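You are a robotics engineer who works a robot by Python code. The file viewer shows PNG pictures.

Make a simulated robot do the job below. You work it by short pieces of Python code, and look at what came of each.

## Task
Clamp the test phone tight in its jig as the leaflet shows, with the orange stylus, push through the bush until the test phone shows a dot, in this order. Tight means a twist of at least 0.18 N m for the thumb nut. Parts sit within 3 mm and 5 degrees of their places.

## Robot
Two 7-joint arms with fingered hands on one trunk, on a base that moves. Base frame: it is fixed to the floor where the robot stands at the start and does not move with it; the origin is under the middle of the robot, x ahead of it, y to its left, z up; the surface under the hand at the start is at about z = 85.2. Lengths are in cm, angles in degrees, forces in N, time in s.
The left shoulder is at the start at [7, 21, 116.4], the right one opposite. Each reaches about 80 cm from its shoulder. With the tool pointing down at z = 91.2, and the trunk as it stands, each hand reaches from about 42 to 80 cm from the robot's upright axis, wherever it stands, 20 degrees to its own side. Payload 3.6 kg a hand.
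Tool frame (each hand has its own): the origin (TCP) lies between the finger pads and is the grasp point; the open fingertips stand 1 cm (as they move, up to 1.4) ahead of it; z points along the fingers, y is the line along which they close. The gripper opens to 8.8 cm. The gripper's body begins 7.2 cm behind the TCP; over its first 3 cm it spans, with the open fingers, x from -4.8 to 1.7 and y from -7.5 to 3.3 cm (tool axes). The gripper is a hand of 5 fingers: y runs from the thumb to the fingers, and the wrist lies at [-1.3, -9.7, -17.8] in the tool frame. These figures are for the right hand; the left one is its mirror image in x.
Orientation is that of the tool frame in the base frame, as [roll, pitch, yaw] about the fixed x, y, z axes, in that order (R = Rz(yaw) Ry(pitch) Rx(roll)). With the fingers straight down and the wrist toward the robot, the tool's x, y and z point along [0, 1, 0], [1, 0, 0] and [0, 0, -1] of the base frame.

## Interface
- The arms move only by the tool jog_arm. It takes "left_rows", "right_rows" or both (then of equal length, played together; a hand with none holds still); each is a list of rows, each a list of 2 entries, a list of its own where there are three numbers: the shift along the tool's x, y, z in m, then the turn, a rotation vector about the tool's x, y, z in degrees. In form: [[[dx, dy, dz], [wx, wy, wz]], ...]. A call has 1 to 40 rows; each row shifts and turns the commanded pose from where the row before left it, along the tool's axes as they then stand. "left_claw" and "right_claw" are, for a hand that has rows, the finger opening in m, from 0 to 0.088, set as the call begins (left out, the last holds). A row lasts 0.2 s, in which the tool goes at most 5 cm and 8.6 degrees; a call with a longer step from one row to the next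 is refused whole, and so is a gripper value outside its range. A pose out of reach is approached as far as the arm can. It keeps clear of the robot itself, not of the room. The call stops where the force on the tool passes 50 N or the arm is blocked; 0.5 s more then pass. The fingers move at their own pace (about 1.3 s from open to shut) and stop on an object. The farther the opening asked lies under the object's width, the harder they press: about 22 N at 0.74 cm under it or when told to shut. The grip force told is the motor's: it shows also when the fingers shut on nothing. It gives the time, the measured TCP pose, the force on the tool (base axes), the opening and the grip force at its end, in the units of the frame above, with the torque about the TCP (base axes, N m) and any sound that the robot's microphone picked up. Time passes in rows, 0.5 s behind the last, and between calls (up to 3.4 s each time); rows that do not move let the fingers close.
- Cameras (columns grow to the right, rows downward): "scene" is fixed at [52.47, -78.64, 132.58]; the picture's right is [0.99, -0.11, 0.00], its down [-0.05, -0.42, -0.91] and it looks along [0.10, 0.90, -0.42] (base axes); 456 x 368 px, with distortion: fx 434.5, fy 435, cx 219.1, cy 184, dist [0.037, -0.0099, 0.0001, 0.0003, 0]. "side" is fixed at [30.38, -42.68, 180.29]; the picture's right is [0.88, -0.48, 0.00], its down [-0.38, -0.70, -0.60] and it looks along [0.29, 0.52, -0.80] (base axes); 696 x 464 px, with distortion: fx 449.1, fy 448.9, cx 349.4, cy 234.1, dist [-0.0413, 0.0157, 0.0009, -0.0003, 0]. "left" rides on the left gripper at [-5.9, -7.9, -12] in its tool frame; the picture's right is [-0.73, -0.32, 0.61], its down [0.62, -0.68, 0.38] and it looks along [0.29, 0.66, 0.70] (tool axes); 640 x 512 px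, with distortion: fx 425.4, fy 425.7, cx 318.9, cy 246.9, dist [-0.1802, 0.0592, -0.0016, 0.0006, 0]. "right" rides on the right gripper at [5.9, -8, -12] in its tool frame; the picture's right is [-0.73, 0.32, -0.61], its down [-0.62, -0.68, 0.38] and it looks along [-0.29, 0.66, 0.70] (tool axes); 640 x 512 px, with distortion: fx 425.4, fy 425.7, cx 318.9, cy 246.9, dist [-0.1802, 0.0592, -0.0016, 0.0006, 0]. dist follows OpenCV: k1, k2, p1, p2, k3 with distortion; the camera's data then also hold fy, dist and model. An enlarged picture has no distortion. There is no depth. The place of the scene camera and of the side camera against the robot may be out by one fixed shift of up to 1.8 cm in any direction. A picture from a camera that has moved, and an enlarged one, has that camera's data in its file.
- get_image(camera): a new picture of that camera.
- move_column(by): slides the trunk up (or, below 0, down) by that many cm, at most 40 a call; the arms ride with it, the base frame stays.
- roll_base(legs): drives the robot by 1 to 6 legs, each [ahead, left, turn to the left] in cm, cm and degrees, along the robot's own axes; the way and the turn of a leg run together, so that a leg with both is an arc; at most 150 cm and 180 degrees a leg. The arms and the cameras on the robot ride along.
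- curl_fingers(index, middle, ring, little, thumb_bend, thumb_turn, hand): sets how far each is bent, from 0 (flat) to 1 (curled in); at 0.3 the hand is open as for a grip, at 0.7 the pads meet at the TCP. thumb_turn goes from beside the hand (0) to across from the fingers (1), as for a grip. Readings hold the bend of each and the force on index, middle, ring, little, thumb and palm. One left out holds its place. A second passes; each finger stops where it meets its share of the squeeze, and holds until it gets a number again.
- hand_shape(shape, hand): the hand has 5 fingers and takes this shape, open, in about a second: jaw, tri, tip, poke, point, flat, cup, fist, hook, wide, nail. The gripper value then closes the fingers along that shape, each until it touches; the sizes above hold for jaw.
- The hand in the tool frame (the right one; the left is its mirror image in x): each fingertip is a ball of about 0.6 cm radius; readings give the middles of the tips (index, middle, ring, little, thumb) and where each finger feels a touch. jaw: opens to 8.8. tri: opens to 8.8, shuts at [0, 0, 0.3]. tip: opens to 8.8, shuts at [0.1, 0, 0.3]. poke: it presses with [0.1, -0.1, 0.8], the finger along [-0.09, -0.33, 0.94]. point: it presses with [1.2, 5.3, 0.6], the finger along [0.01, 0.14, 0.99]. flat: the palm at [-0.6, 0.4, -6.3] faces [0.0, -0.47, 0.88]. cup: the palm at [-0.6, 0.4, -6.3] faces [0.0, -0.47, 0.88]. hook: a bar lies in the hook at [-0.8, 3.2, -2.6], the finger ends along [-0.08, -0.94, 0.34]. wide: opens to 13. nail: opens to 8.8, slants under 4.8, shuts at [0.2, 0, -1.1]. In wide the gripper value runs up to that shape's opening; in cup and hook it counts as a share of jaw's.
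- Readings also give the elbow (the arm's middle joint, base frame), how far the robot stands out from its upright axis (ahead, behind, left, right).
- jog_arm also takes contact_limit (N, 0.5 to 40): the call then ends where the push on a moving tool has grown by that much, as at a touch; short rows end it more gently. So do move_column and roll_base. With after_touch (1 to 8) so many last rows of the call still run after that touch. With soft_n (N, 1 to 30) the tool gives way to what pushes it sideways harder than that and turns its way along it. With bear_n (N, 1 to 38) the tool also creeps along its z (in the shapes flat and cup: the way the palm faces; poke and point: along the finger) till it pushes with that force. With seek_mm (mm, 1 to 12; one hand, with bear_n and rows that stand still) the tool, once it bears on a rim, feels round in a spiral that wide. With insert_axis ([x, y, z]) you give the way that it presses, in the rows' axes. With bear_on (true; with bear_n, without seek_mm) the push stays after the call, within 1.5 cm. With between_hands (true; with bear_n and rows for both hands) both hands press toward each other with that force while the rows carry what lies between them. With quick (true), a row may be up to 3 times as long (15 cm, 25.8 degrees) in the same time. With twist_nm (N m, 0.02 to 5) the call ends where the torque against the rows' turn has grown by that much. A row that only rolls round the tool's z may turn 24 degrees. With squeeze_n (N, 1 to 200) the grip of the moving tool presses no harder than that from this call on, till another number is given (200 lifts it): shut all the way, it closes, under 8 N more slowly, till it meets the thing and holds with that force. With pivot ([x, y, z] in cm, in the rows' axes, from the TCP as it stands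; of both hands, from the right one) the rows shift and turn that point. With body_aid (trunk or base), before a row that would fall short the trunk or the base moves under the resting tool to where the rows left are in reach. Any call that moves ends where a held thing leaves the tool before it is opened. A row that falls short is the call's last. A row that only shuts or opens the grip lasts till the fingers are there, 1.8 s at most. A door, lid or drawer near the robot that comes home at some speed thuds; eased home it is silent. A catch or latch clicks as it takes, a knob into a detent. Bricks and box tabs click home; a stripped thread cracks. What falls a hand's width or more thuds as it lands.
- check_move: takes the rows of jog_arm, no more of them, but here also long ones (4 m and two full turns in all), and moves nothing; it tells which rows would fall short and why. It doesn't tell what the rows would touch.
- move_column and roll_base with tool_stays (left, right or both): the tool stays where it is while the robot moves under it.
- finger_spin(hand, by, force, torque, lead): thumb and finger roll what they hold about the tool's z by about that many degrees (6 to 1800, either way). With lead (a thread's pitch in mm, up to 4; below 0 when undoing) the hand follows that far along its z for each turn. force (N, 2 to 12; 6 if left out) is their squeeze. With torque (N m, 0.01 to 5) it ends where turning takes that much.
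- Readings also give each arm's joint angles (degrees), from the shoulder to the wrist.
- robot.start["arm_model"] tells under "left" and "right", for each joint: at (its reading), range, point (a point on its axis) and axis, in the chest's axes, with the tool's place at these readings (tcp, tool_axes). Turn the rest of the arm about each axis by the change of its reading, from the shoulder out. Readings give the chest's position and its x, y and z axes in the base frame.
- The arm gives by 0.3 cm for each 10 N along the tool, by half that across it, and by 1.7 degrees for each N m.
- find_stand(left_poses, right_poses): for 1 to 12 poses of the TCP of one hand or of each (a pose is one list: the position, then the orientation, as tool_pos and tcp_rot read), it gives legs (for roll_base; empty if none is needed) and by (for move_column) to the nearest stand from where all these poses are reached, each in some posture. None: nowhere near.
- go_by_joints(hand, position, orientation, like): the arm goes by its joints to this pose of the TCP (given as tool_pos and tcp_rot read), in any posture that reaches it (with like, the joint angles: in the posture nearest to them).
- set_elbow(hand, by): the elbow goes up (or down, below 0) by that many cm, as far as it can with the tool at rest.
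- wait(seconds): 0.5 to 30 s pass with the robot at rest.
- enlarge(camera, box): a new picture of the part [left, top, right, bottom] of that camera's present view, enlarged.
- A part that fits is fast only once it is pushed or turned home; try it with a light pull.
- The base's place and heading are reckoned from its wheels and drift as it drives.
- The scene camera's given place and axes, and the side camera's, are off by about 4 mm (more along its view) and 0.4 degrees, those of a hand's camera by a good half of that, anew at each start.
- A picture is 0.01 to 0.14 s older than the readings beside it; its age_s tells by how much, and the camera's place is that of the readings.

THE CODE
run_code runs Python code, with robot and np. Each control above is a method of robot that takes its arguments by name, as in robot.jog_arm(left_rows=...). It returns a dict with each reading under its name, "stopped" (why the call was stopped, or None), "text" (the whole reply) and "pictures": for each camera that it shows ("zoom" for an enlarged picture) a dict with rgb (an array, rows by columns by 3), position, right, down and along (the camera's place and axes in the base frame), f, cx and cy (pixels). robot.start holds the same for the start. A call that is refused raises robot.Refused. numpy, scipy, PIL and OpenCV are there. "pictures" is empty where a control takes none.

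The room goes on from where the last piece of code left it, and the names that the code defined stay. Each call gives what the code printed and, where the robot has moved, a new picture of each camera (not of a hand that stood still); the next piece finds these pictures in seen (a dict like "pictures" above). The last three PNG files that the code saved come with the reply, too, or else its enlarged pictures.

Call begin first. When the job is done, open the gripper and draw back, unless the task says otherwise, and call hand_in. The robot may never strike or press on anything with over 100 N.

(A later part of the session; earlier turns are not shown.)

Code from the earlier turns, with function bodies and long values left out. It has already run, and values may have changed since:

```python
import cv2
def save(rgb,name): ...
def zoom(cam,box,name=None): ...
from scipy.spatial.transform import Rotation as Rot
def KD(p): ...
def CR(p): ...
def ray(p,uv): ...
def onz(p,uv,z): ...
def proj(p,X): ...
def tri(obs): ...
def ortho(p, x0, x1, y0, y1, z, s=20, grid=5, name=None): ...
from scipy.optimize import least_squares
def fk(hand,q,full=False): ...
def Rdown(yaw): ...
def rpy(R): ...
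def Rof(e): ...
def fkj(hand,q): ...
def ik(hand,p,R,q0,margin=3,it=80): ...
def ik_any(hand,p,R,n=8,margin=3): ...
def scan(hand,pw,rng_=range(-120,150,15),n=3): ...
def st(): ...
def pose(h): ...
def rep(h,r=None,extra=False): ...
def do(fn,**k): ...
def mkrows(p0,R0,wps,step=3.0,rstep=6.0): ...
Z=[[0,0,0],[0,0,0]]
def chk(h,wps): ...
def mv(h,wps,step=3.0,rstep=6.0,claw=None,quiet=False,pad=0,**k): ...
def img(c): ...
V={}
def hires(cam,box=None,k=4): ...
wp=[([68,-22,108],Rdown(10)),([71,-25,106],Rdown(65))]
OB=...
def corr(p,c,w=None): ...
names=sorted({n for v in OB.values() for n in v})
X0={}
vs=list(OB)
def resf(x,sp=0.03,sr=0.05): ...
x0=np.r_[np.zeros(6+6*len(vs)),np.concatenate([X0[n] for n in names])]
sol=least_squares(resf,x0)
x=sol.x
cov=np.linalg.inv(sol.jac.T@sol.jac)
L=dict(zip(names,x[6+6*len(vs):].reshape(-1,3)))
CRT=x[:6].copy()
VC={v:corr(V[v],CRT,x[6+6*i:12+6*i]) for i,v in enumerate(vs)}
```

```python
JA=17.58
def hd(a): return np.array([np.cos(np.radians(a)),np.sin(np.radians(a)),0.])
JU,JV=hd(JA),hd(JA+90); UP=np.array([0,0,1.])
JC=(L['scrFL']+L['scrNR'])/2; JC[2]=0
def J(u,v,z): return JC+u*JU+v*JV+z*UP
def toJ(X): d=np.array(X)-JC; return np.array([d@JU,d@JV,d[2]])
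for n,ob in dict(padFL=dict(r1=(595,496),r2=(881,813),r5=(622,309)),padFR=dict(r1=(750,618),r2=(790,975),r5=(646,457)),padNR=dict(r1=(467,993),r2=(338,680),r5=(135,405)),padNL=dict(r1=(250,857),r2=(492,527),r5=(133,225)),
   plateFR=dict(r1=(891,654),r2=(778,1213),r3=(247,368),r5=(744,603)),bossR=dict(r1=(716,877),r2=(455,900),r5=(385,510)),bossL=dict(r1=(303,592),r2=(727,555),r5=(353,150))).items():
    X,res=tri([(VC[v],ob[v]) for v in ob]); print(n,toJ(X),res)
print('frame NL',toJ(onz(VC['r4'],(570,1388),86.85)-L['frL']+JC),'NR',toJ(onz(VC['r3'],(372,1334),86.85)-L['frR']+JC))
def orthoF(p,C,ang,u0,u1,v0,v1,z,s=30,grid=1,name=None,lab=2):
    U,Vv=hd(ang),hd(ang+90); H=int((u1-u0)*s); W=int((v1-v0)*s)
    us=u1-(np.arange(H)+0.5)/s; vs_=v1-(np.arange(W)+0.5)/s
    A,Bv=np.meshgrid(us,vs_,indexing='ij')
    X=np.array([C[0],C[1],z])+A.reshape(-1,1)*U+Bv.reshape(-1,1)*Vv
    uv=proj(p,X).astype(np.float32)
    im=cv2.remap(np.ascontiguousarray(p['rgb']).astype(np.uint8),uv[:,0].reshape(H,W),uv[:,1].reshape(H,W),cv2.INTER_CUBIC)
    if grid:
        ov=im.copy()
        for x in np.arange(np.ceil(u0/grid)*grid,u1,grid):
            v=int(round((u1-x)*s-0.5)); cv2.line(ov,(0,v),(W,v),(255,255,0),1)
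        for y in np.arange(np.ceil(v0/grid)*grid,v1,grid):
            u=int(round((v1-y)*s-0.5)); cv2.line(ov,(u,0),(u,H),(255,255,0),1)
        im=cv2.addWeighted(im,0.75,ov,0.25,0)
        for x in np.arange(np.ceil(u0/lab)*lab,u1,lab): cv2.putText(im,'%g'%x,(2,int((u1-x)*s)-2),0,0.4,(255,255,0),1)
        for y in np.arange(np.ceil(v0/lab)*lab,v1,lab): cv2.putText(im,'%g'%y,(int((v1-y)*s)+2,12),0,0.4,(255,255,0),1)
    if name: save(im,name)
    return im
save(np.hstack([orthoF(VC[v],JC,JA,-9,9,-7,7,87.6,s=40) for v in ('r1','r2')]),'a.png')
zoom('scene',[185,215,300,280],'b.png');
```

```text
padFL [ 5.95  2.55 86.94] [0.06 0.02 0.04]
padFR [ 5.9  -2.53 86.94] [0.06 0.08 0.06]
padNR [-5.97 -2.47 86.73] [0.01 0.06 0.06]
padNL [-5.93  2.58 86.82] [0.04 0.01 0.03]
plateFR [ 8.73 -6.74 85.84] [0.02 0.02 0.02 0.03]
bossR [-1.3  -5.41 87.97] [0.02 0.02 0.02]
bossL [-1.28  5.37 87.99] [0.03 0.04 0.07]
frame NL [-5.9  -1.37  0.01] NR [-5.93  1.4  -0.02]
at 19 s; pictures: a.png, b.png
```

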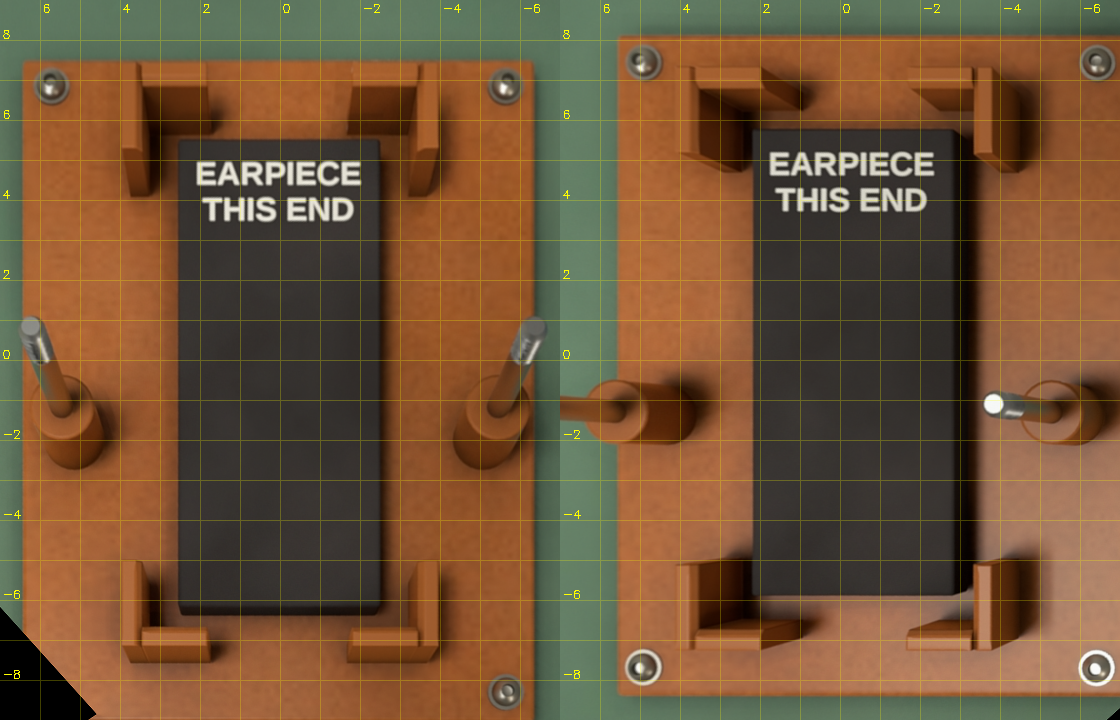

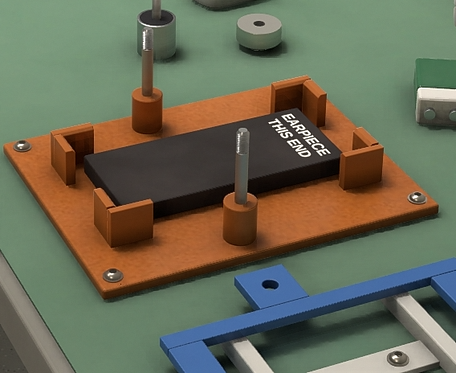

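```python
wp=[([64,26,108],Rdown(-20))]
chk('left',wp)
mv('left',wp); rep('left',extra=True)
V['l1']=hires('left',[240,60,640,512],k=3); save(V['l1']['rgb'],'a.png')
wp=[([72,23,103],Rdown(-72))]
chk('left',wp)
mv('left',wp); rep('left',extra=True)
V['l2']=hires('left',[240,60,640,512],k=3); save(V['l2']['rgb'],'b.png')
```

```text
every row is in reach
left fingertips at the last pose, as now bent (base frame): [[68.3, 23.9, 107.7], [68.9, 25.2, 107.6], [69.4, 26.5, 107.9], [69.6, 27.8, 109.5], [59.2, 27.8, 107.8]]
left t 21.2 stop None pos [63.97, 26.09, 107.73] rot [179.9, 0.2, 70.0] F [0.5, 0.1, 0.1] M [0.01, 0.0, -0.01] open 8.78 gf 0.0 ff [0.0, 0.0, 0.0, 0.0, 0.1, 0.0]
   | left joints allow a turn about the tool's z of: [80.0, -80.0]
   err [-0.03  0.09 -0.27] [-0.22 -0.03  0.  ]
left t 21.2 stop None pos [63.97, 26.09, 107.73] rot [179.9, 0.2, 70.0] F [0.5, 0.1, 0.1] M [0.01, 0.0, -0.01] open 8.78 gf 0.0 ff [0.0, 0.0, 0.0, 0.0, 0.1, 0.0]
   | left joints allow a turn about the tool's z of: [80.0, -80.0]
   q [-27.4, 124.3, 28.9, 113.9, 101.4, -40.7, 25.5] elbow [30.41, 45.71, 131.29] tips [[-0.5, 4.9, 0.16], [0.98, 4.95, 0.27], [2.3, 5.01, 0.06], [3.58, 4.81, -1.63], [-0.03, -4.98, 0.09]]
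every row is in reach
left fingertips at the last pose, as now bent (base frame): [[73.0, 18.2, 102.9], [74.3, 18.5, 102.8], [75.7, 19.0, 103.2], [76.8, 19.5, 104.8], [70.4, 27.8, 103.1]]
left t 23.6 stop None pos [71.94, 22.98, 103.09] rot [-179.7, 0.0, 18.0] F [0.2, 0.7, -1.1] M [-0.02, 0.01, 0.01] open 8.78 gf 0.1 ff [0.1, 0.1, 0.0, 0.0, 0.0, 0.1]
   | left joints allow a turn about the tool's z of: [20.0, -50.0]
   err [-0.06 -0.02  0.09] [ 0.29  0.09 -0.  ]
left t 23.6 stop None pos [71.94, 22.98, 103.09] rot [-179.7, 0.0, 18.0] F [0.2, 0.7, -1.1] M [-0.02, 0.01, 0.01] open 8.78 gf 0.1 ff [0.1, 0.1, 0.0, 0.0, 0.0, 0.1]
   | left joints allow a turn about the tool's z of: [20.0, -50.0]
   q [-66.5, 135.2, 58.7, 73.3, 141.7, -59.9, -60.6] elbow [42.05, 40.87, 124.85] tips [[-0.5, 4.9, 0.16], [0.98, 4.95, 0.27], [2.3, 5.01, 0.06], [3.58, 4.81, -1.63], [-0.03, -4.98, 0.09]]
at 24 s; pictures: scene, left, side, a.png, b.png
```

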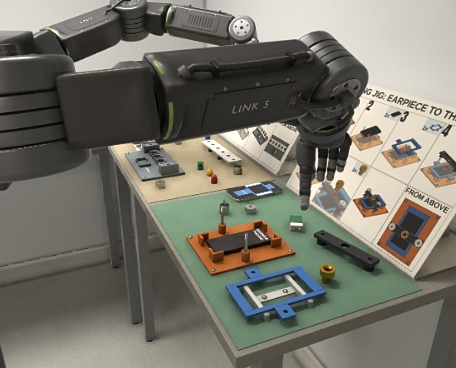

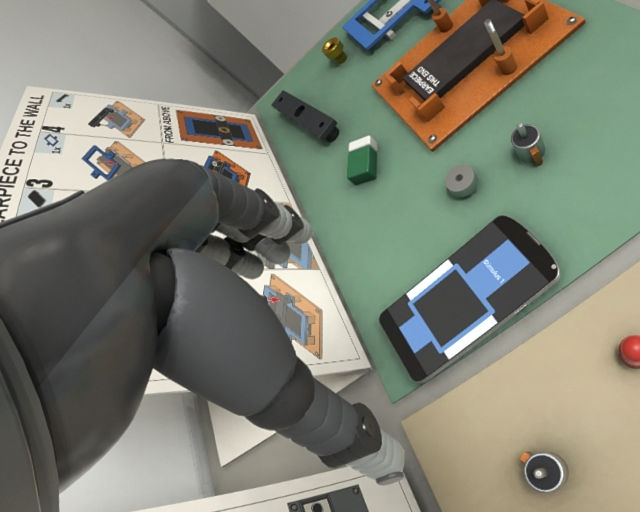

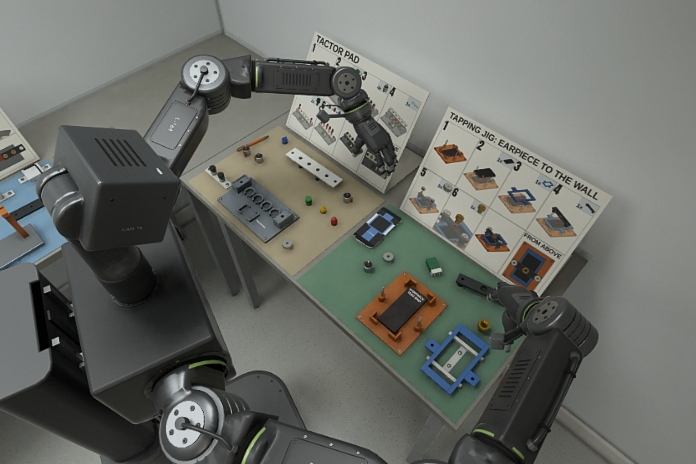

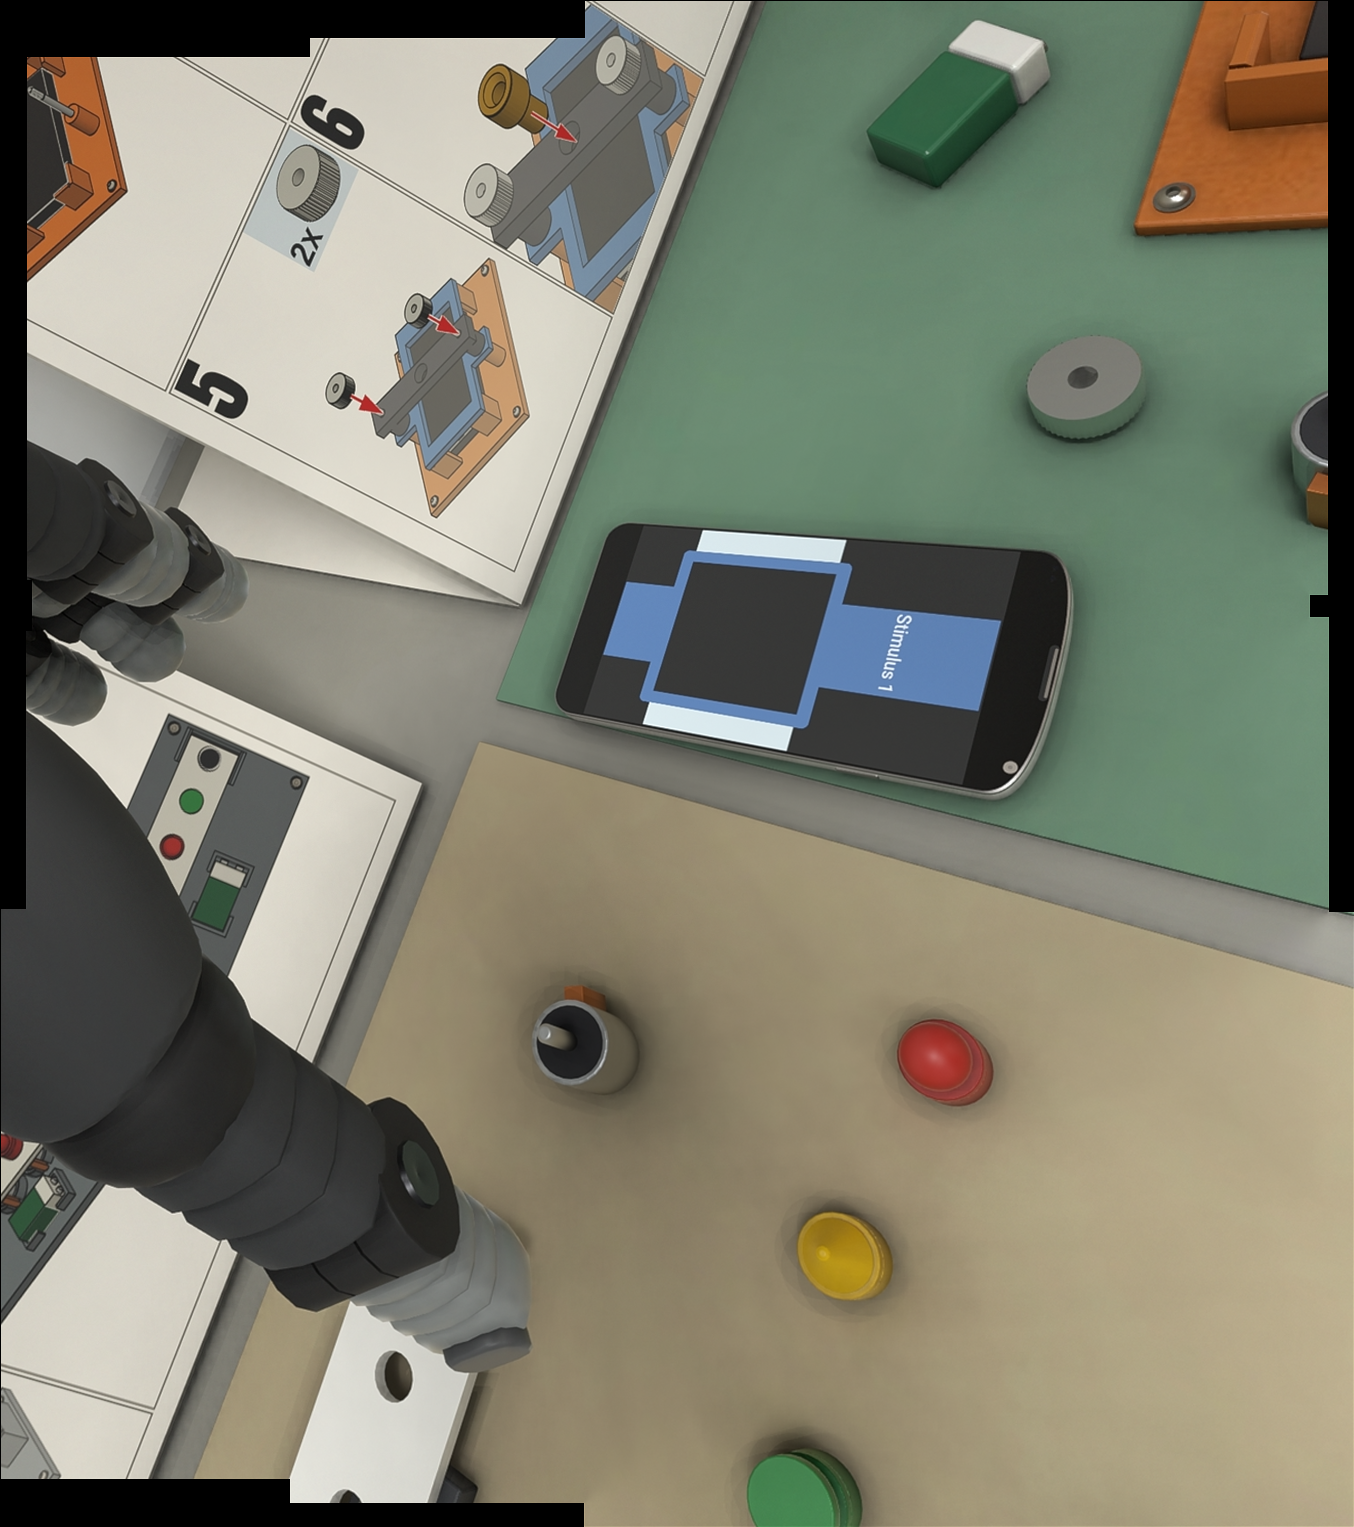

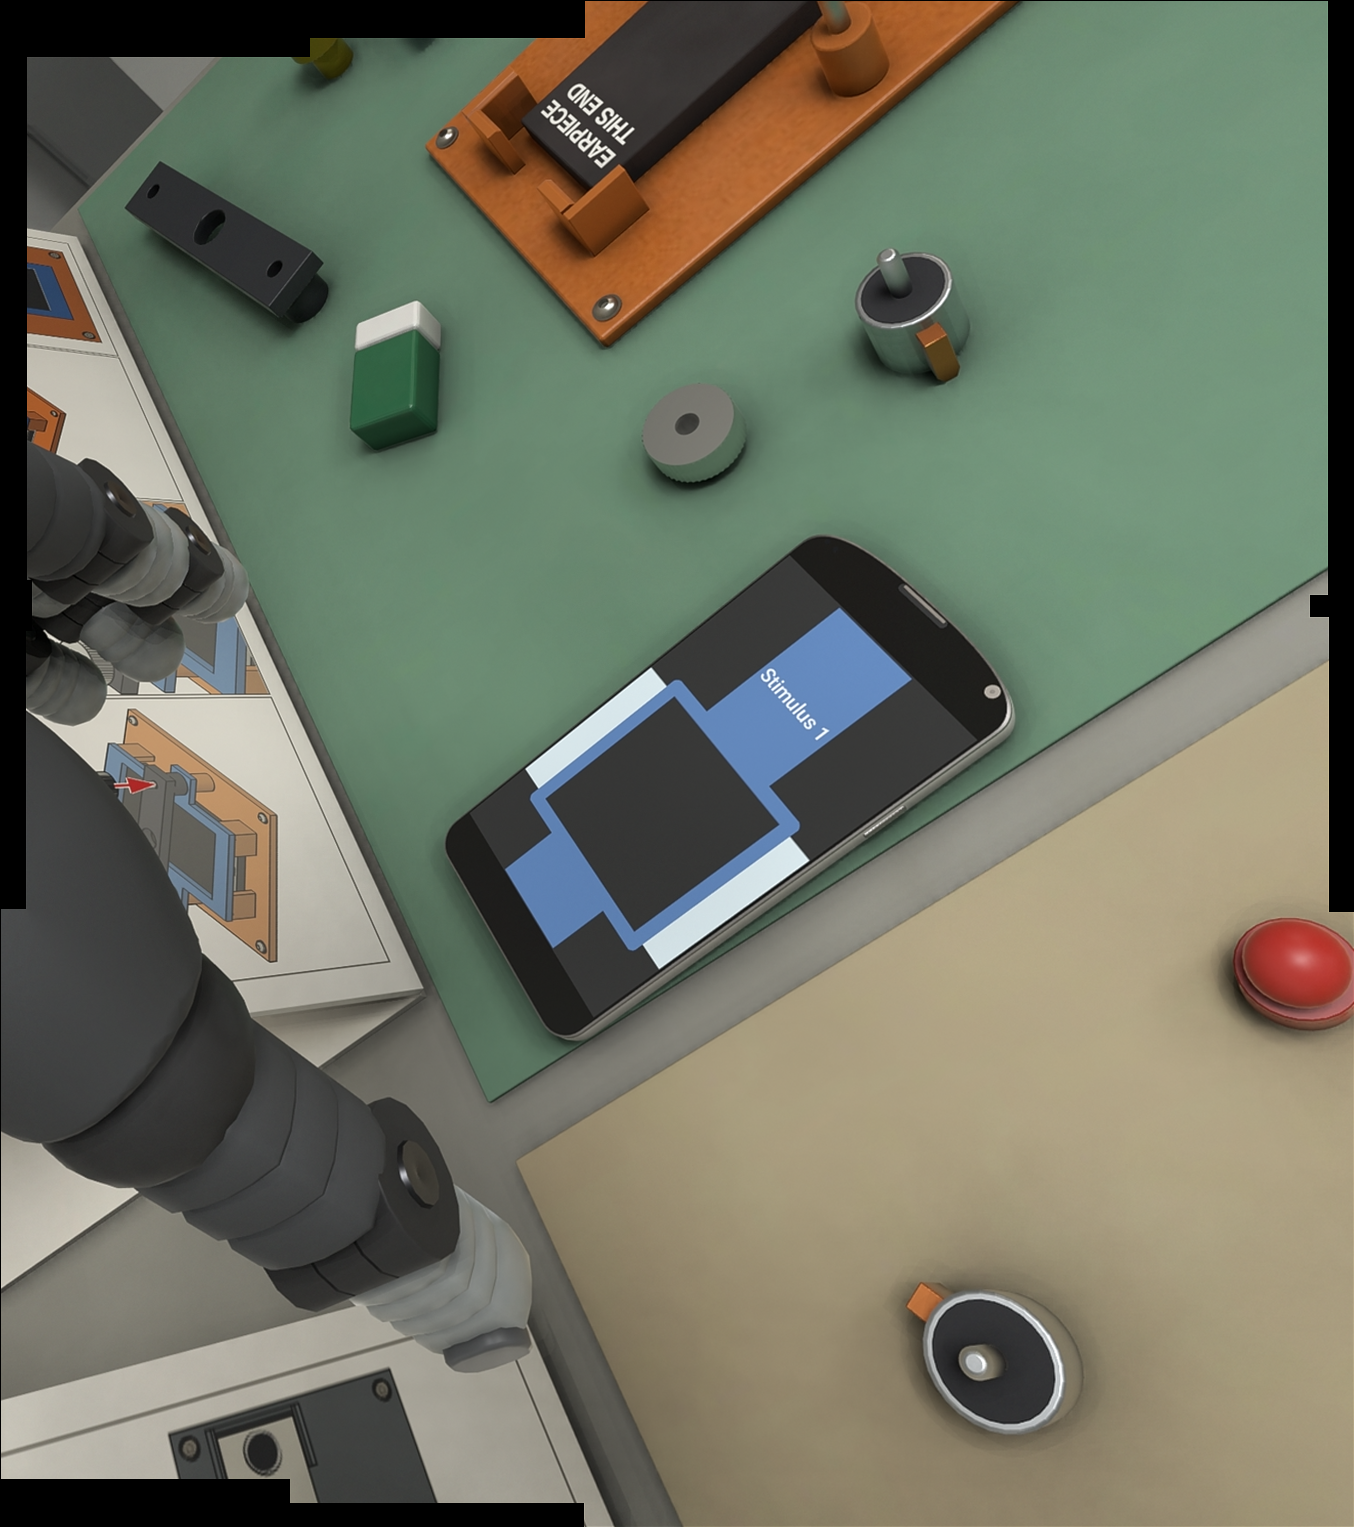

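```python
OBL={'l1':dict(scrFL=(1174,197),nut1=(1082,377),sqTL=(837,574),sqTR=(800,714),sqBL=(692,562),sqBR=(652,691),cam=(1010,767),bTL=(1000,621),bTR=(979,711),bBL=(626,582),bBR=(604,654),matc=(497,699),tanc=(480,743),mot=(546,1032)),
'l2':dict(scrFL=(607,307),scrFR=(446,138),nut1=(687,423),barL=(275,269),barC=(210,226),barR=(153,191),sqTL=(676,696),sqTR=(780,825),sqBL=(546,799),sqBR=(636,931),cam=(992,691),bTL=(839,608),bTR=(911,681),bBL=(506,869),bBR=(553,947),matc=(490,1102),tanc=(517,1162),mot=(975,1362))}
def bundle(OBS,VV,known,c0=np.zeros(6),sc=(0.25,0.25),sp=0.03,sr=0.05,sk=0.04):
    names=sorted({n for v in OBS.values() for n in v}); vs=list(OBS)
    X0=[known[n] if n in known else tri([(VV[v],OBS[v][n]) for v in OBS if n in OBS[v]])[0] for n in names]
    kn=[i for i,n in enumerate(names) if n in known]
    def f(x):
        c=x[:6]; W=x[6:6+6*len(vs)].reshape(-1,6); X=x[6+6*len(vs):].reshape(-1,3)
        out=[(c[:3]-c0[:3])/sc[0],(c[3:]-c0[3:])/sc[1],(W[:,:3]/sp).ravel(),(W[:,3:]/sr).ravel(),((X[kn]-np.array(X0)[kn])/sk).ravel()]
        for i,v in enumerate(vs):
            q=corr(VV[v],c,W[i]); ns=list(OBS[v]); out.append((proj(q,X[[names.index(n) for n in ns]])-np.array([OBS[v][n] for n in ns])).ravel())
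        return np.concatenate(out)
    sol=least_squares(f,np.r_[c0,np.zeros(6*len(vs)),np.concatenate(X0)]); x=sol.x
    print('c',x[:6],'sd',np.sqrt(np.diag(np.linalg.inv(sol.jac.T@sol.jac)))[:6],'rms',np.sqrt(np.mean(sol.fun**2))); print(x[6:6+6*len(vs)].reshape(-1,6))
    return x[:6],{v:corr(VV[v],x[:6],x[6+6*i:12+6*i]) for i,v in enumerate(vs)},dict(zip(names,x[6+6*len(vs):].reshape(-1,3)))
CLF,vc,LL=bundle(OBL,V,L); VC.update(vc)
for n in LL: print(n,LL[n])
a=(LL['bTL']+LL['bTR'])/2; b=(LL['bBL']+LL['bBR'])/2; PC=(a+b)/2; PA=np.degrees(np.arctan2(*(a-b)[[1,0]])); print(PC,PA,np.linalg.norm(a-b))
save(np.hstack([orthoF(VC[v],PC,PA,-8,8,-5,5,PC[2],s=50) for v in ('l1','l2')]),'a.png')
zoom('scene',[218,170,292,210],'b.png');
```

```text
c [ 0.31  0.01 -0.15  0.12 -0.16 -0.06] sd [0.11 0.11 0.11 0.13 0.12 0.14] rms 0.5744882850654389
[[-0.01  0.05 -0.01  0.08  0.03  0.05]
 [-0.04 -0.04  0.01 -0.06  0.05 -0.05]]
bBL [76.75 17.35 86.07]
bBR [75.97 19.64 85.92]
bTL [66.81 13.7  86.07]
bTR [65.99 16.   85.84]
barC [ 83.35 -11.99  87.53]
barL [80.57 -7.38 87.48]
barR [ 86.21 -16.59  87.54]
cam [64.55 16.95 86.07]
matc [79.   22.7  84.87]
mot [68.93 29.27 88.63]
nut1 [68.56  7.09 86.72]
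scrFL [69.76  1.12 85.99]
scrFR [ 73.36 -10.32  85.98]
sqBL [75.22 15.86 86.08]
sqBR [73.68 19.9  86.18]
sqTL [71.19 14.34 86.02]
sqTR [69.81 18.28 85.69]
tanc [78.54 24.23 84.88]
[71.38 16.67 85.97] -159.8799942033198 10.603417560170444
at 24 s; pictures: a.png, b.png
```

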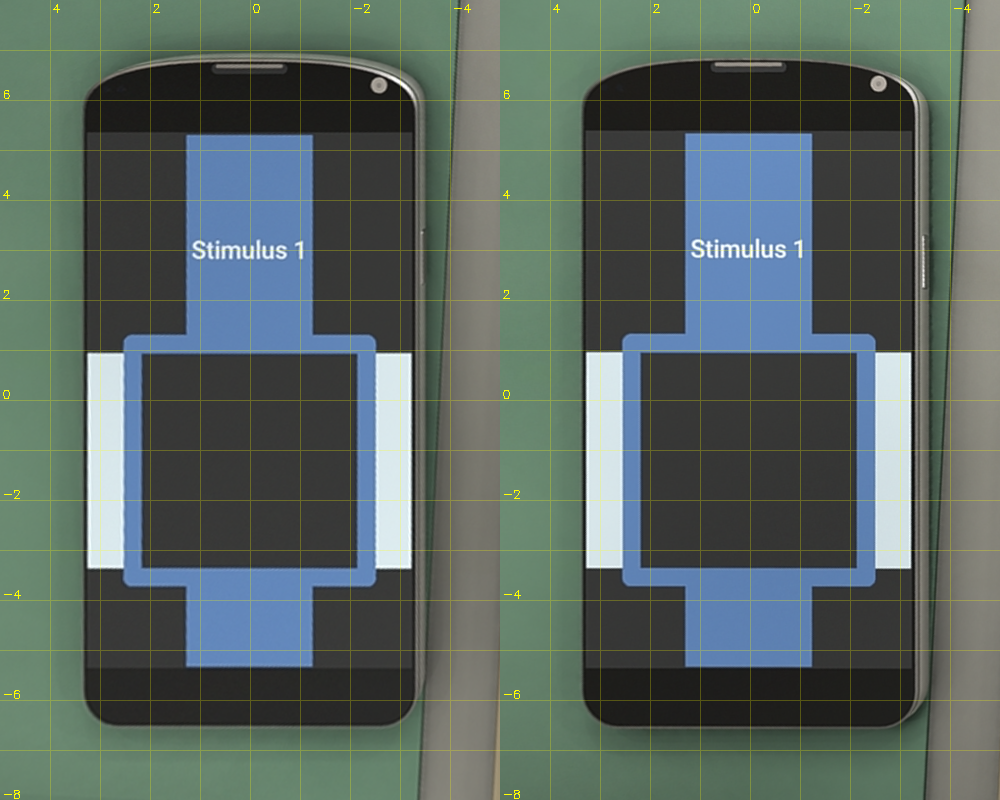

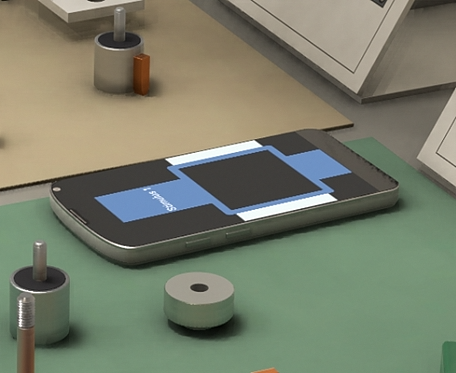

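```python
PH=PC+0.13*hd(PA); GY=PA+90
g=PH-0.3*hd(PA)
chk('left',[([g[0],g[1],92],Rdown(GY)),([g[0],g[1],86.3],Rdown(GY)),([g[0],g[1],92],Rdown(GY)),([g[0],g[1],92],Rdown(GY+90)),([g[0],g[1],86.3],Rdown(GY+90))])
for o in (7.8,6.8,5.0,8.2):
    r=do('jog_arm',left_rows=[Z],left_claw=o/100); print(o,r['left_opening'],r['left_fingertips'])
```

```text
left hand would fall short: row 2, 3, 4, 5, 9, 10 (row 2: joint 1, 2, 5 at its end (1 is at the shoulder); short by 1.6 cm and 0.0 degrees; another posture of the arm reaches the last pose; with body_aid the robot looks for a place from which the rows are in reach)
left fingertips at the last pose, as now bent (base frame): [[76.3, 18.0, 86.2], [75.9, 19.3, 86.1], [75.5, 20.6, 86.4], [74.8, 21.8, 88.0], [66.9, 15.0, 86.2]]
7.8 7.7 [[-0.46, 4.54, 0.3], [0.82, 4.46, 0.36], [2.28, 4.6, -0.06], [3.59, 4.51, -1.41], [-0.07, -4.51, 0.15]]
6.8 6.73 [[-0.47, 4.0, 0.31], [0.97, 4.01, 0.32], [2.32, 4.1, -0.11], [3.6, 4.0, -1.3], [-0.02, -4.11, 0.32]]
5.0 4.91 [[-0.46, 3.07, 0.35], [0.91, 3.04, 0.3], [2.29, 3.21, -0.04], [3.58, 3.31, -0.99], [0.04, -3.1, 0.24]]
8.2 8.06 [[-0.52, 4.72, 0.33], [0.88, 4.66, 0.26], [2.32, 4.68, 0.05], [3.61, 4.59, -1.56], [-0.05, -4.78, 0.22]]
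at 28 s; pictures: scene, left, side
```

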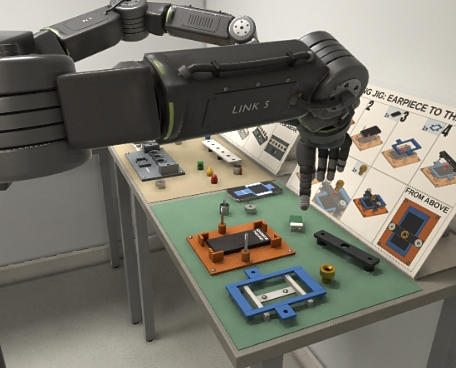

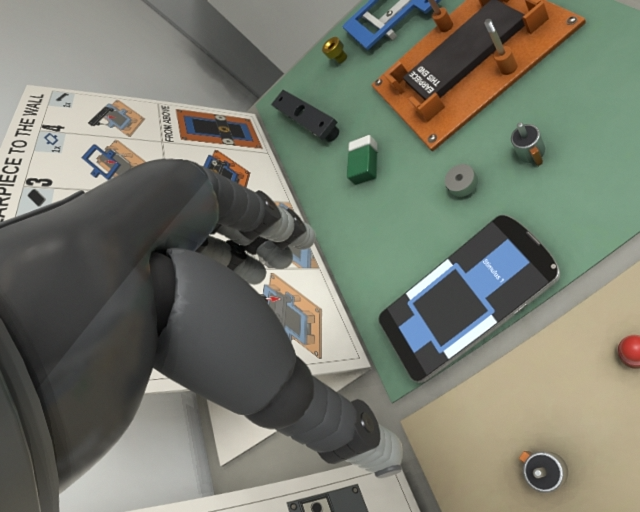

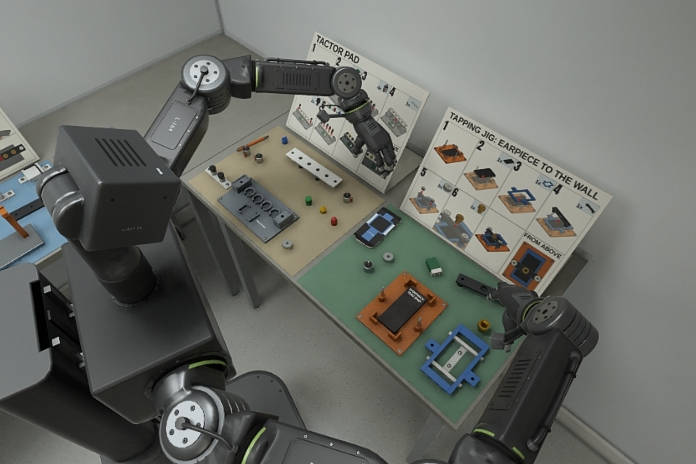

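```python
mv('left',[([64,26,110],Rdown(-30)),([54,34,116],Rdown(0))]); rep('left',extra=True)
CH=np.array(st()['chest position'])
for pw,a in (([54,34,116],0),([71.5,16.7,100],-70),([71.5,16.7,86.3],-70),([71.5,16.7,86.3],20)):
    q,e,Pp=ik('left',np.array(pw)-CH,Rdown(a),[110,40,-100,90,100,-65,0]); print(q,e,Pp[3]+CH)
```

```text
left t 31.4 stop None pos [53.98, 34.21, 116.16] rot [179.9, 0.3, 90.0] F [0.4, 0.1, 0.1] M [0.0, -0.02, -0.02] open 8.11 gf 0.1 ff [0.1, 0.0, 0.1, 0.0, 0.0, 0.0]
   | left joints allow a turn about the tool's z of: [80.0, -70.0]
   err [-0.02  0.21  0.16] [-0.3 -0.1  0. ]
left t 31.4 stop None pos [53.98, 34.21, 116.16] rot [179.9, 0.3, 90.0] F [0.4, 0.1, 0.1] M [0.0, -0.02, -0.02] open 8.11 gf 0.1 ff [0.1, 0.0, 0.1, 0.0, 0.0, 0.0]
   | left joints allow a turn about the tool's z of: [80.0, -70.0]
   q [18.8, 113.8, 4.8, 124.2, 101.8, -65.2, 36.4] elbow [18.69, 49.18, 129.5] tips [[-0.49, 4.6, 0.31], [0.88, 4.66, 0.26], [2.32, 4.68, 0.05], [3.61, 4.59, -1.56], [-0.05, -4.78, 0.22]]
[ 167.     80.13 -138.16  121.97   92.    -78.     38.33] 2.0474899807038978 [ 23.52  50.85 122.96]
[ 93.42  44.43 -93.16  79.07 116.29 -60.42 -41.79] 0.010610000247828039 [ 43.72  40.36 117.76]
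[ 79.25  41.6  -95.72  73.79 114.78 -48.25 -51.15] 0.006546116651861515 [ 44.19  39.17 111.57]
[  91.6    34.94 -114.99   95.92   48.2   -65.63   98.21] 0.006002563138623204 [ 46.49  36.37 116.01]
at 31 s; pictures: scene, left, side
```

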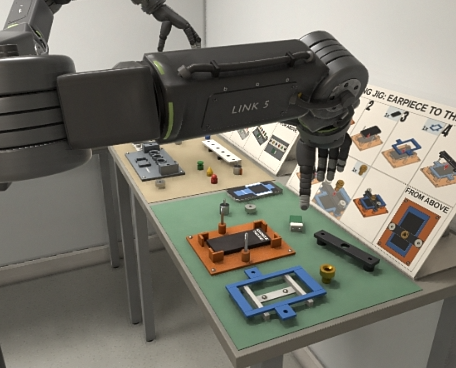

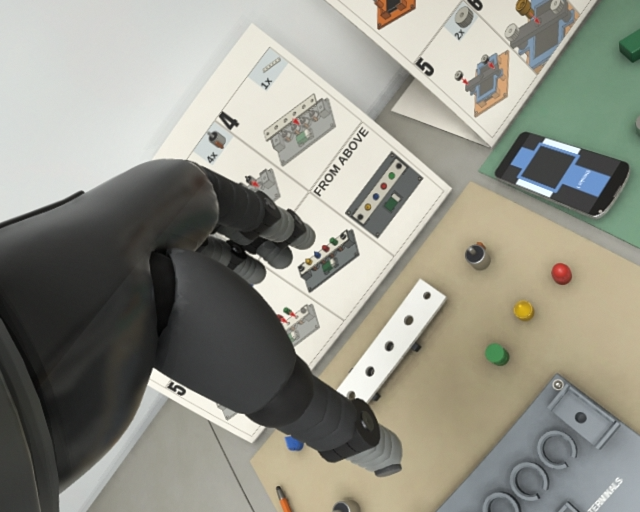

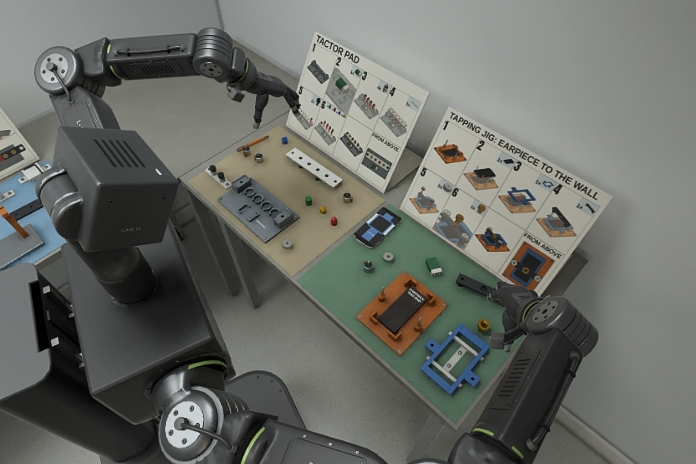

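```python
q0=np.array(st()['left_joint angles']); tp=np.array([58,24,112.])
q1,e,Pp=ik('left',tp-CH,Rdown(0),[125,45,-110,115,85,-70,60]); print(q1,e)
for s in np.linspace(0,1,7):
    T,R,Pp=fk('left',q0+(q1-q0)*s,True); print(T+CH,'elbow',Pp[3]+CH,'wrist',Pp[5]+CH)
r=do('go_by_joints',hand='left',position=tp.tolist(),orientation=rpy(Rdown(0)).tolist(),like=q1.tolist()); rep('left',extra=True)
chk('left',[([g[0],g[1],100],Rdown(GY)),([g[0],g[1],86.3],Rdown(GY)),([g[0],g[1],92],Rdown(GY)),([g[0],g[1],92],Rdown(GY+90)),([g[0],g[1],86.3],Rdown(GY+90))]);
```

```text
[ 133.85   67.62 -111.45  127.35   82.92  -76.47   60.11] 0.003987440392956363
[ 53.69  33.9  116.42] elbow [ 18.47  48.93 129.31] wrist [ 43.9   35.28 134.14]
[ 53.17  35.82 114.35] elbow [ 17.21  50.64 124.33] wrist [ 42.95  38.78 131.63]
[ 53.9   34.49 112.18] elbow [ 18.7   51.55 120.03] wrist [ 43.72  39.34 129.04]
[ 55.29  31.04 110.87] elbow [ 22.12  51.67 117.68] wrist [ 45.59  37.25 127.57]
[ 56.54  27.06 110.56] elbow [ 26.19  51.08 117.94] wrist [ 47.41  33.36 127.54]
[ 57.39  24.26 110.94] elbow [ 29.47  49.9  120.79] wrist [ 48.36  28.91 128.5 ]
[ 58.  24. 112.] elbow [ 30.76  48.29 125.53] wrist [ 48.31  25.26 129.78]
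left t 34.6 stop None pos [58.0, 24.02, 112.09] rot [-180.0, 0.1, 90.0] F [0.3, -0.1, 0.3] M [0.04, 0.03, 0.0] open 8.11 gf 0.0 ff [0.0, 0.0, 0.0, 0.0, 0.1, 0.1]
   q [132.0, 68.1, -108.6, 128.2, 82.7, -77.6, 60.5] elbow [30.6, 48.85, 125.24] tips [[-0.49, 4.6, 0.31], [0.88, 4.66, 0.26], [2.32, 4.68, 0.05], [3.61, 4.59, -1.56], [-0.05, -4.78, 0.22]]
every row is in reach
left fingertips at the last pose, as now bent (base frame): [[76.0, 17.9, 85.9], [75.6, 19.2, 85.9], [75.1, 20.5, 86.2], [74.6, 21.7, 87.7], [67.0, 15.1, 86.0]]
at 35 s; pictures: scene, left, side
```

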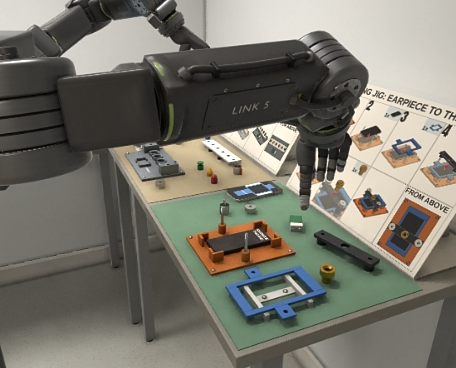

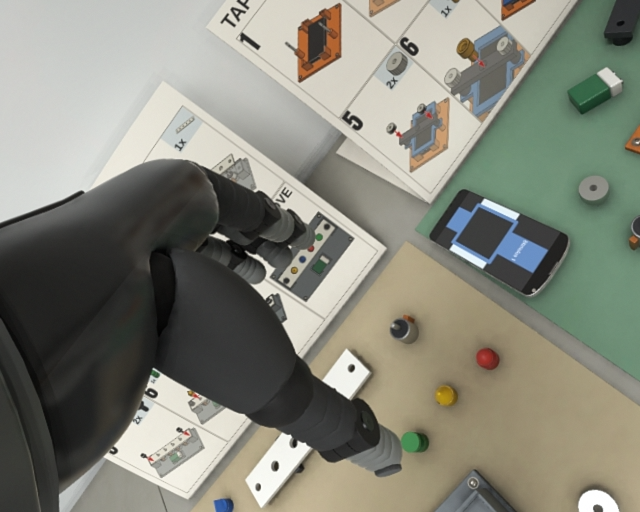

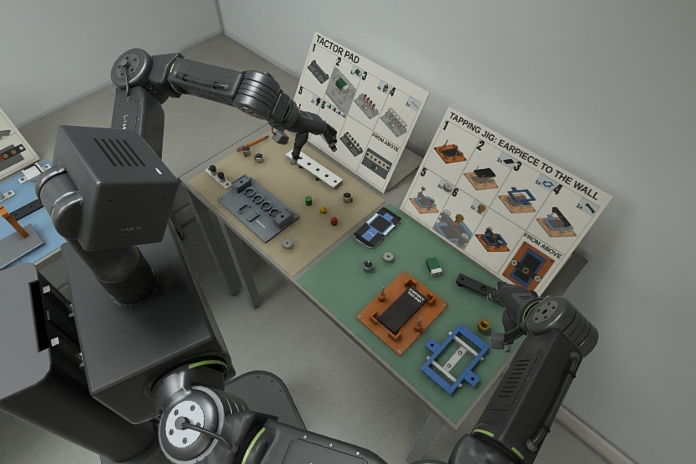

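```python
def goto(h,p,R,tol=0.06,rtol=0.25,n=3,**k):
    r=mv(h,[(p,R)],quiet=True,**k)
    for i in range(n):
        if r['stopped']: break
        p1,R1=pose(h)
        if np.linalg.norm(p1-np.array(p))<tol and np.degrees(Rot.from_matrix(R1@R.T).magnitude())<rtol: break
        r=mv(h,[(p,R)],quiet=True)
    rep(h); p1,R1=pose(h); print('   err',p1-np.array(p),np.degrees(Rot.from_matrix(R1@R.T).as_rotvec()))
    return r
mv('left',[([g[0],g[1],100],Rdown(GY))],claw=8.4)
goto('left',[g[0],g[1],89],Rdown(GY)); rep('left',extra=True)
p=corr(img('left'),CLF)
orthoF(p,PC,PA,-8,8,-6,6,PC[2],s=40,name='a.png')
zoom('scene',[200,130,320,225],'b.png');
```

```text
left t 37.6 stop None pos [71.56, 16.84, 99.81] rot [-179.7, 0.3, 20.0] F [-0.2, 0.4, -0.6] M [0.02, -0.01, 0.01] open 8.16 gf 0.1 ff [0.0, 0.0, 0.0, 0.0, 0.0, 0.1]
   | left joints allow a turn about the tool's z of: [30.0, -150.0]
   err [ 0.02  0.11 -0.19] [ 0.18  0.38 -0.12]
left t 40.8 stop None pos [71.54, 16.67, 89.03] rot [-179.8, 0.2, 20.0] F [0.1, -0.3, 0.3] M [-0.01, 0.04, -0.01] open 8.16 gf 0.0 ff [0.1, 0.1, 0.0, 0.1, 0.0, 0.1]
   | left joints allow a turn about the tool's z of: [40.0, -20.0]
   err [ 0.   -0.06  0.03] [ 0.12  0.26 -0.12]
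left t 40.8 stop None pos [71.54, 16.67, 89.03] rot [-179.8, 0.2, 20.0] F [0.1, -0.3, 0.3] M [-0.01, 0.04, -0.01] open 8.16 gf 0.0 ff [0.1, 0.1, 0.0, 0.1, 0.0, 0.1]
   | left joints allow a turn about the tool's z of: [40.0, -20.0]
   q [87.9, 42.1, -104.3, 76.7, 121.0, -46.8, -50.4] elbow [44.35, 39.54, 114.84] tips [[-0.49, 4.6, 0.31], [0.82, 4.81, 0.35], [2.34, 4.76, -0.04], [3.61, 4.59, -1.56], [-0.05, -4.78, 0.22]]
at 41 s; pictures: scene, left, side, a.png, b.png
```

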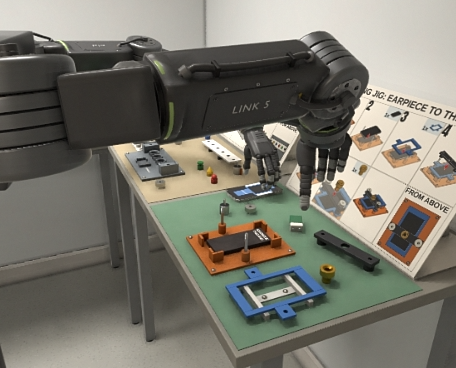

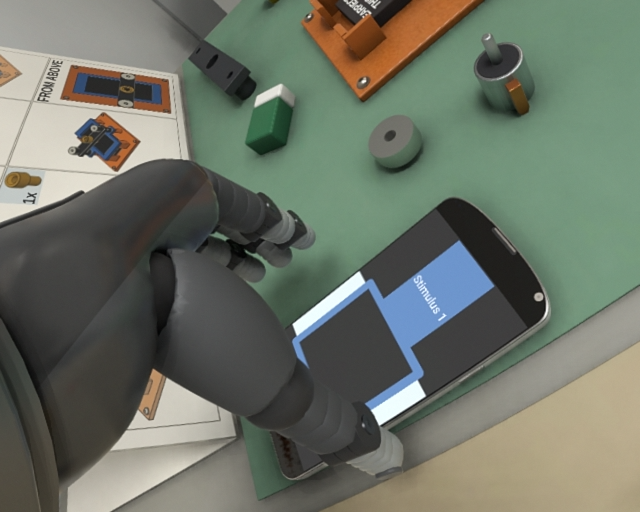

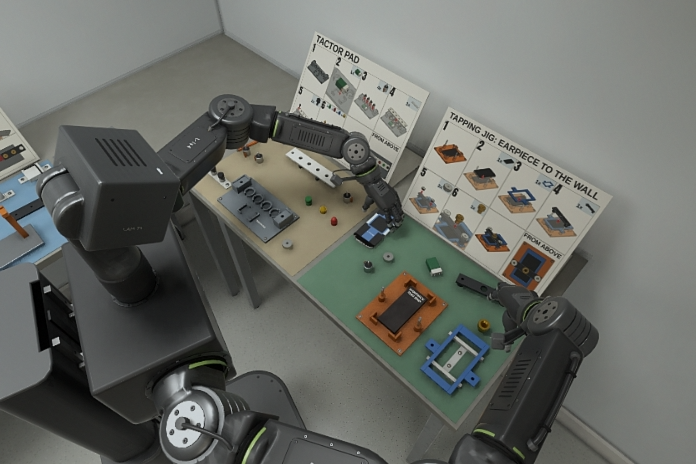

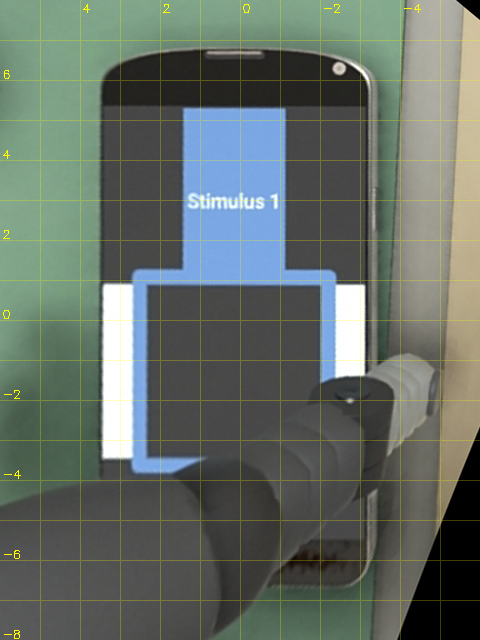

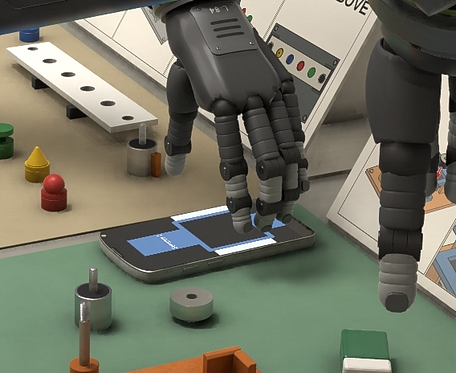

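```python
g2=g+0.1*hd(PA+90)
mv('left',[([g2[0],g2[1],87.2],Rdown(GY))],step=0.5,contact_limit=4)
mv('left',[([g2[0],g2[1],85.6],Rdown(GY))],step=0.15,contact_limit=2.5)
zoom('scene',[210,160,300,220],'b.png');
```

```text
left t 42.2 stop None pos [71.65, 16.82, 87.13] rot [-180.0, 0.0, 20.5] F [-0.5, 0.2, -0.3] M [0.02, -0.06, -0.04] open 8.16 gf 0.0 ff [0.1, 0.1, 0.0, 0.1, 0.0, 0.0]
   | left joints allow a turn about the tool's z of: [40.0, -20.0]
   err [ 0.08  0.18 -0.07] [0.   0.   0.38]
left t 44.9 stop stopped in row 11 (left hand): the force on the tool changed by as much as was asked; the commanded pose now lies on the row's line, as far along as the tool got pos [71.64, 16.59, 86.21] rot [179.9, 0.1, 20.6] F [0.2, 0.1, -0.3] M [-0.02, 0.01, 0.01] open 8.17 gf 0.1 ff [0.0, 0.0, 0.1, 0.1, 0.1, 0.1]
   | left joints allow a turn about the tool's z of: [40.0, -20.0]
   | stopped in row 11 (left hand): the force on the tool changed by as much as was asked; the commanded pose now lies on the row's line, as far along as the tool got
   err [ 0.07 -0.05  0.61] [-0.13  0.06  0.48]
at 45 s; pictures: scene, left, side, b.png
```

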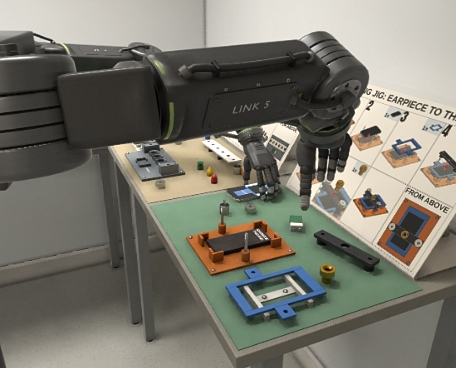

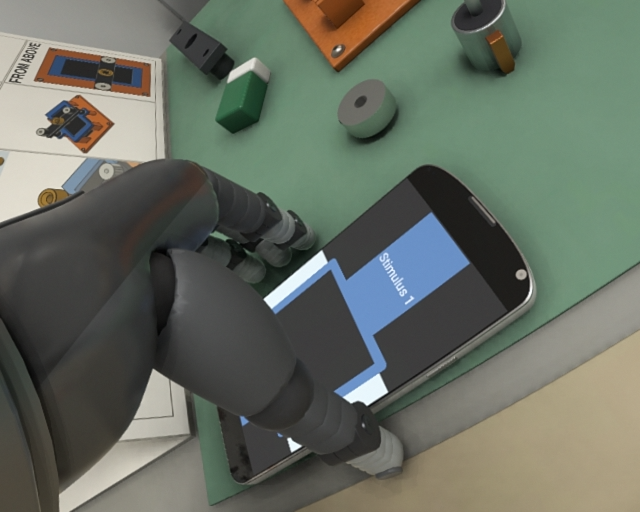

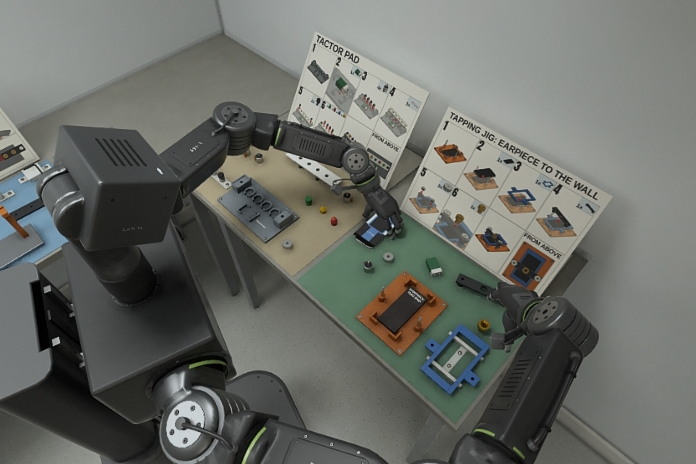

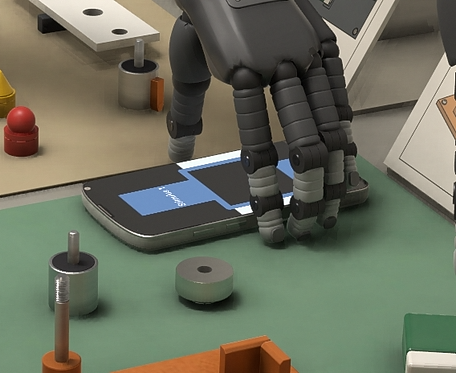

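```python
r=do('jog_arm',left_rows=[Z],left_claw=0.055,squeeze_n=14); rep('left',extra=True)
r=do('jog_arm',left_rows=[Z]*3); rep('left',extra=True)
zoom('scene',[210,160,300,220],'b.png');
```

```text
left t 46.3 stop None pos [71.54, 16.49, 86.17] rot [179.9, 0.2, 20.0] F [-0.4, -0.1, 0.2] M [0.03, -0.02, -0.02] open 6.18 gf 14.6 ff [6.9, 4.9, 2.1, 0.1, 13.4, 0.0]
   | left joints allow a turn about the tool's z of: [40.0, -20.0]
   q [83.8, 41.0, -103.2, 74.7, 120.2, -44.8, -52.6] elbow [44.67, 39.14, 113.26] tips [[-0.59, 3.74, 0.4], [0.88, 3.76, 0.32], [2.33, 3.73, -0.03], [3.58, 3.41, -0.95], [-0.04, -3.62, 0.31]]
left t 47.0 stop None pos [71.54, 16.49, 86.16] rot [179.9, 0.2, 20.0] F [-0.2, 0.0, 0.9] M [0.01, -0.03, 0.0] open 6.13 gf 14.8 ff [7.0, 5.2, 2.3, 0.0, 13.4, 0.0]
   | left joints allow a turn about the tool's z of: [40.0, -20.0]
   q [83.8, 41.0, -103.2, 74.7, 120.3, -44.7, -52.6] elbow [44.67, 39.14, 113.26] tips [[-0.59, 3.74, 0.4], [0.88, 3.76, 0.32], [2.33, 3.73, -0.03], [3.58, 3.41, -0.95], [-0.04, -3.62, 0.31]]
at 47 s; pictures: scene, left, side, b.png
```

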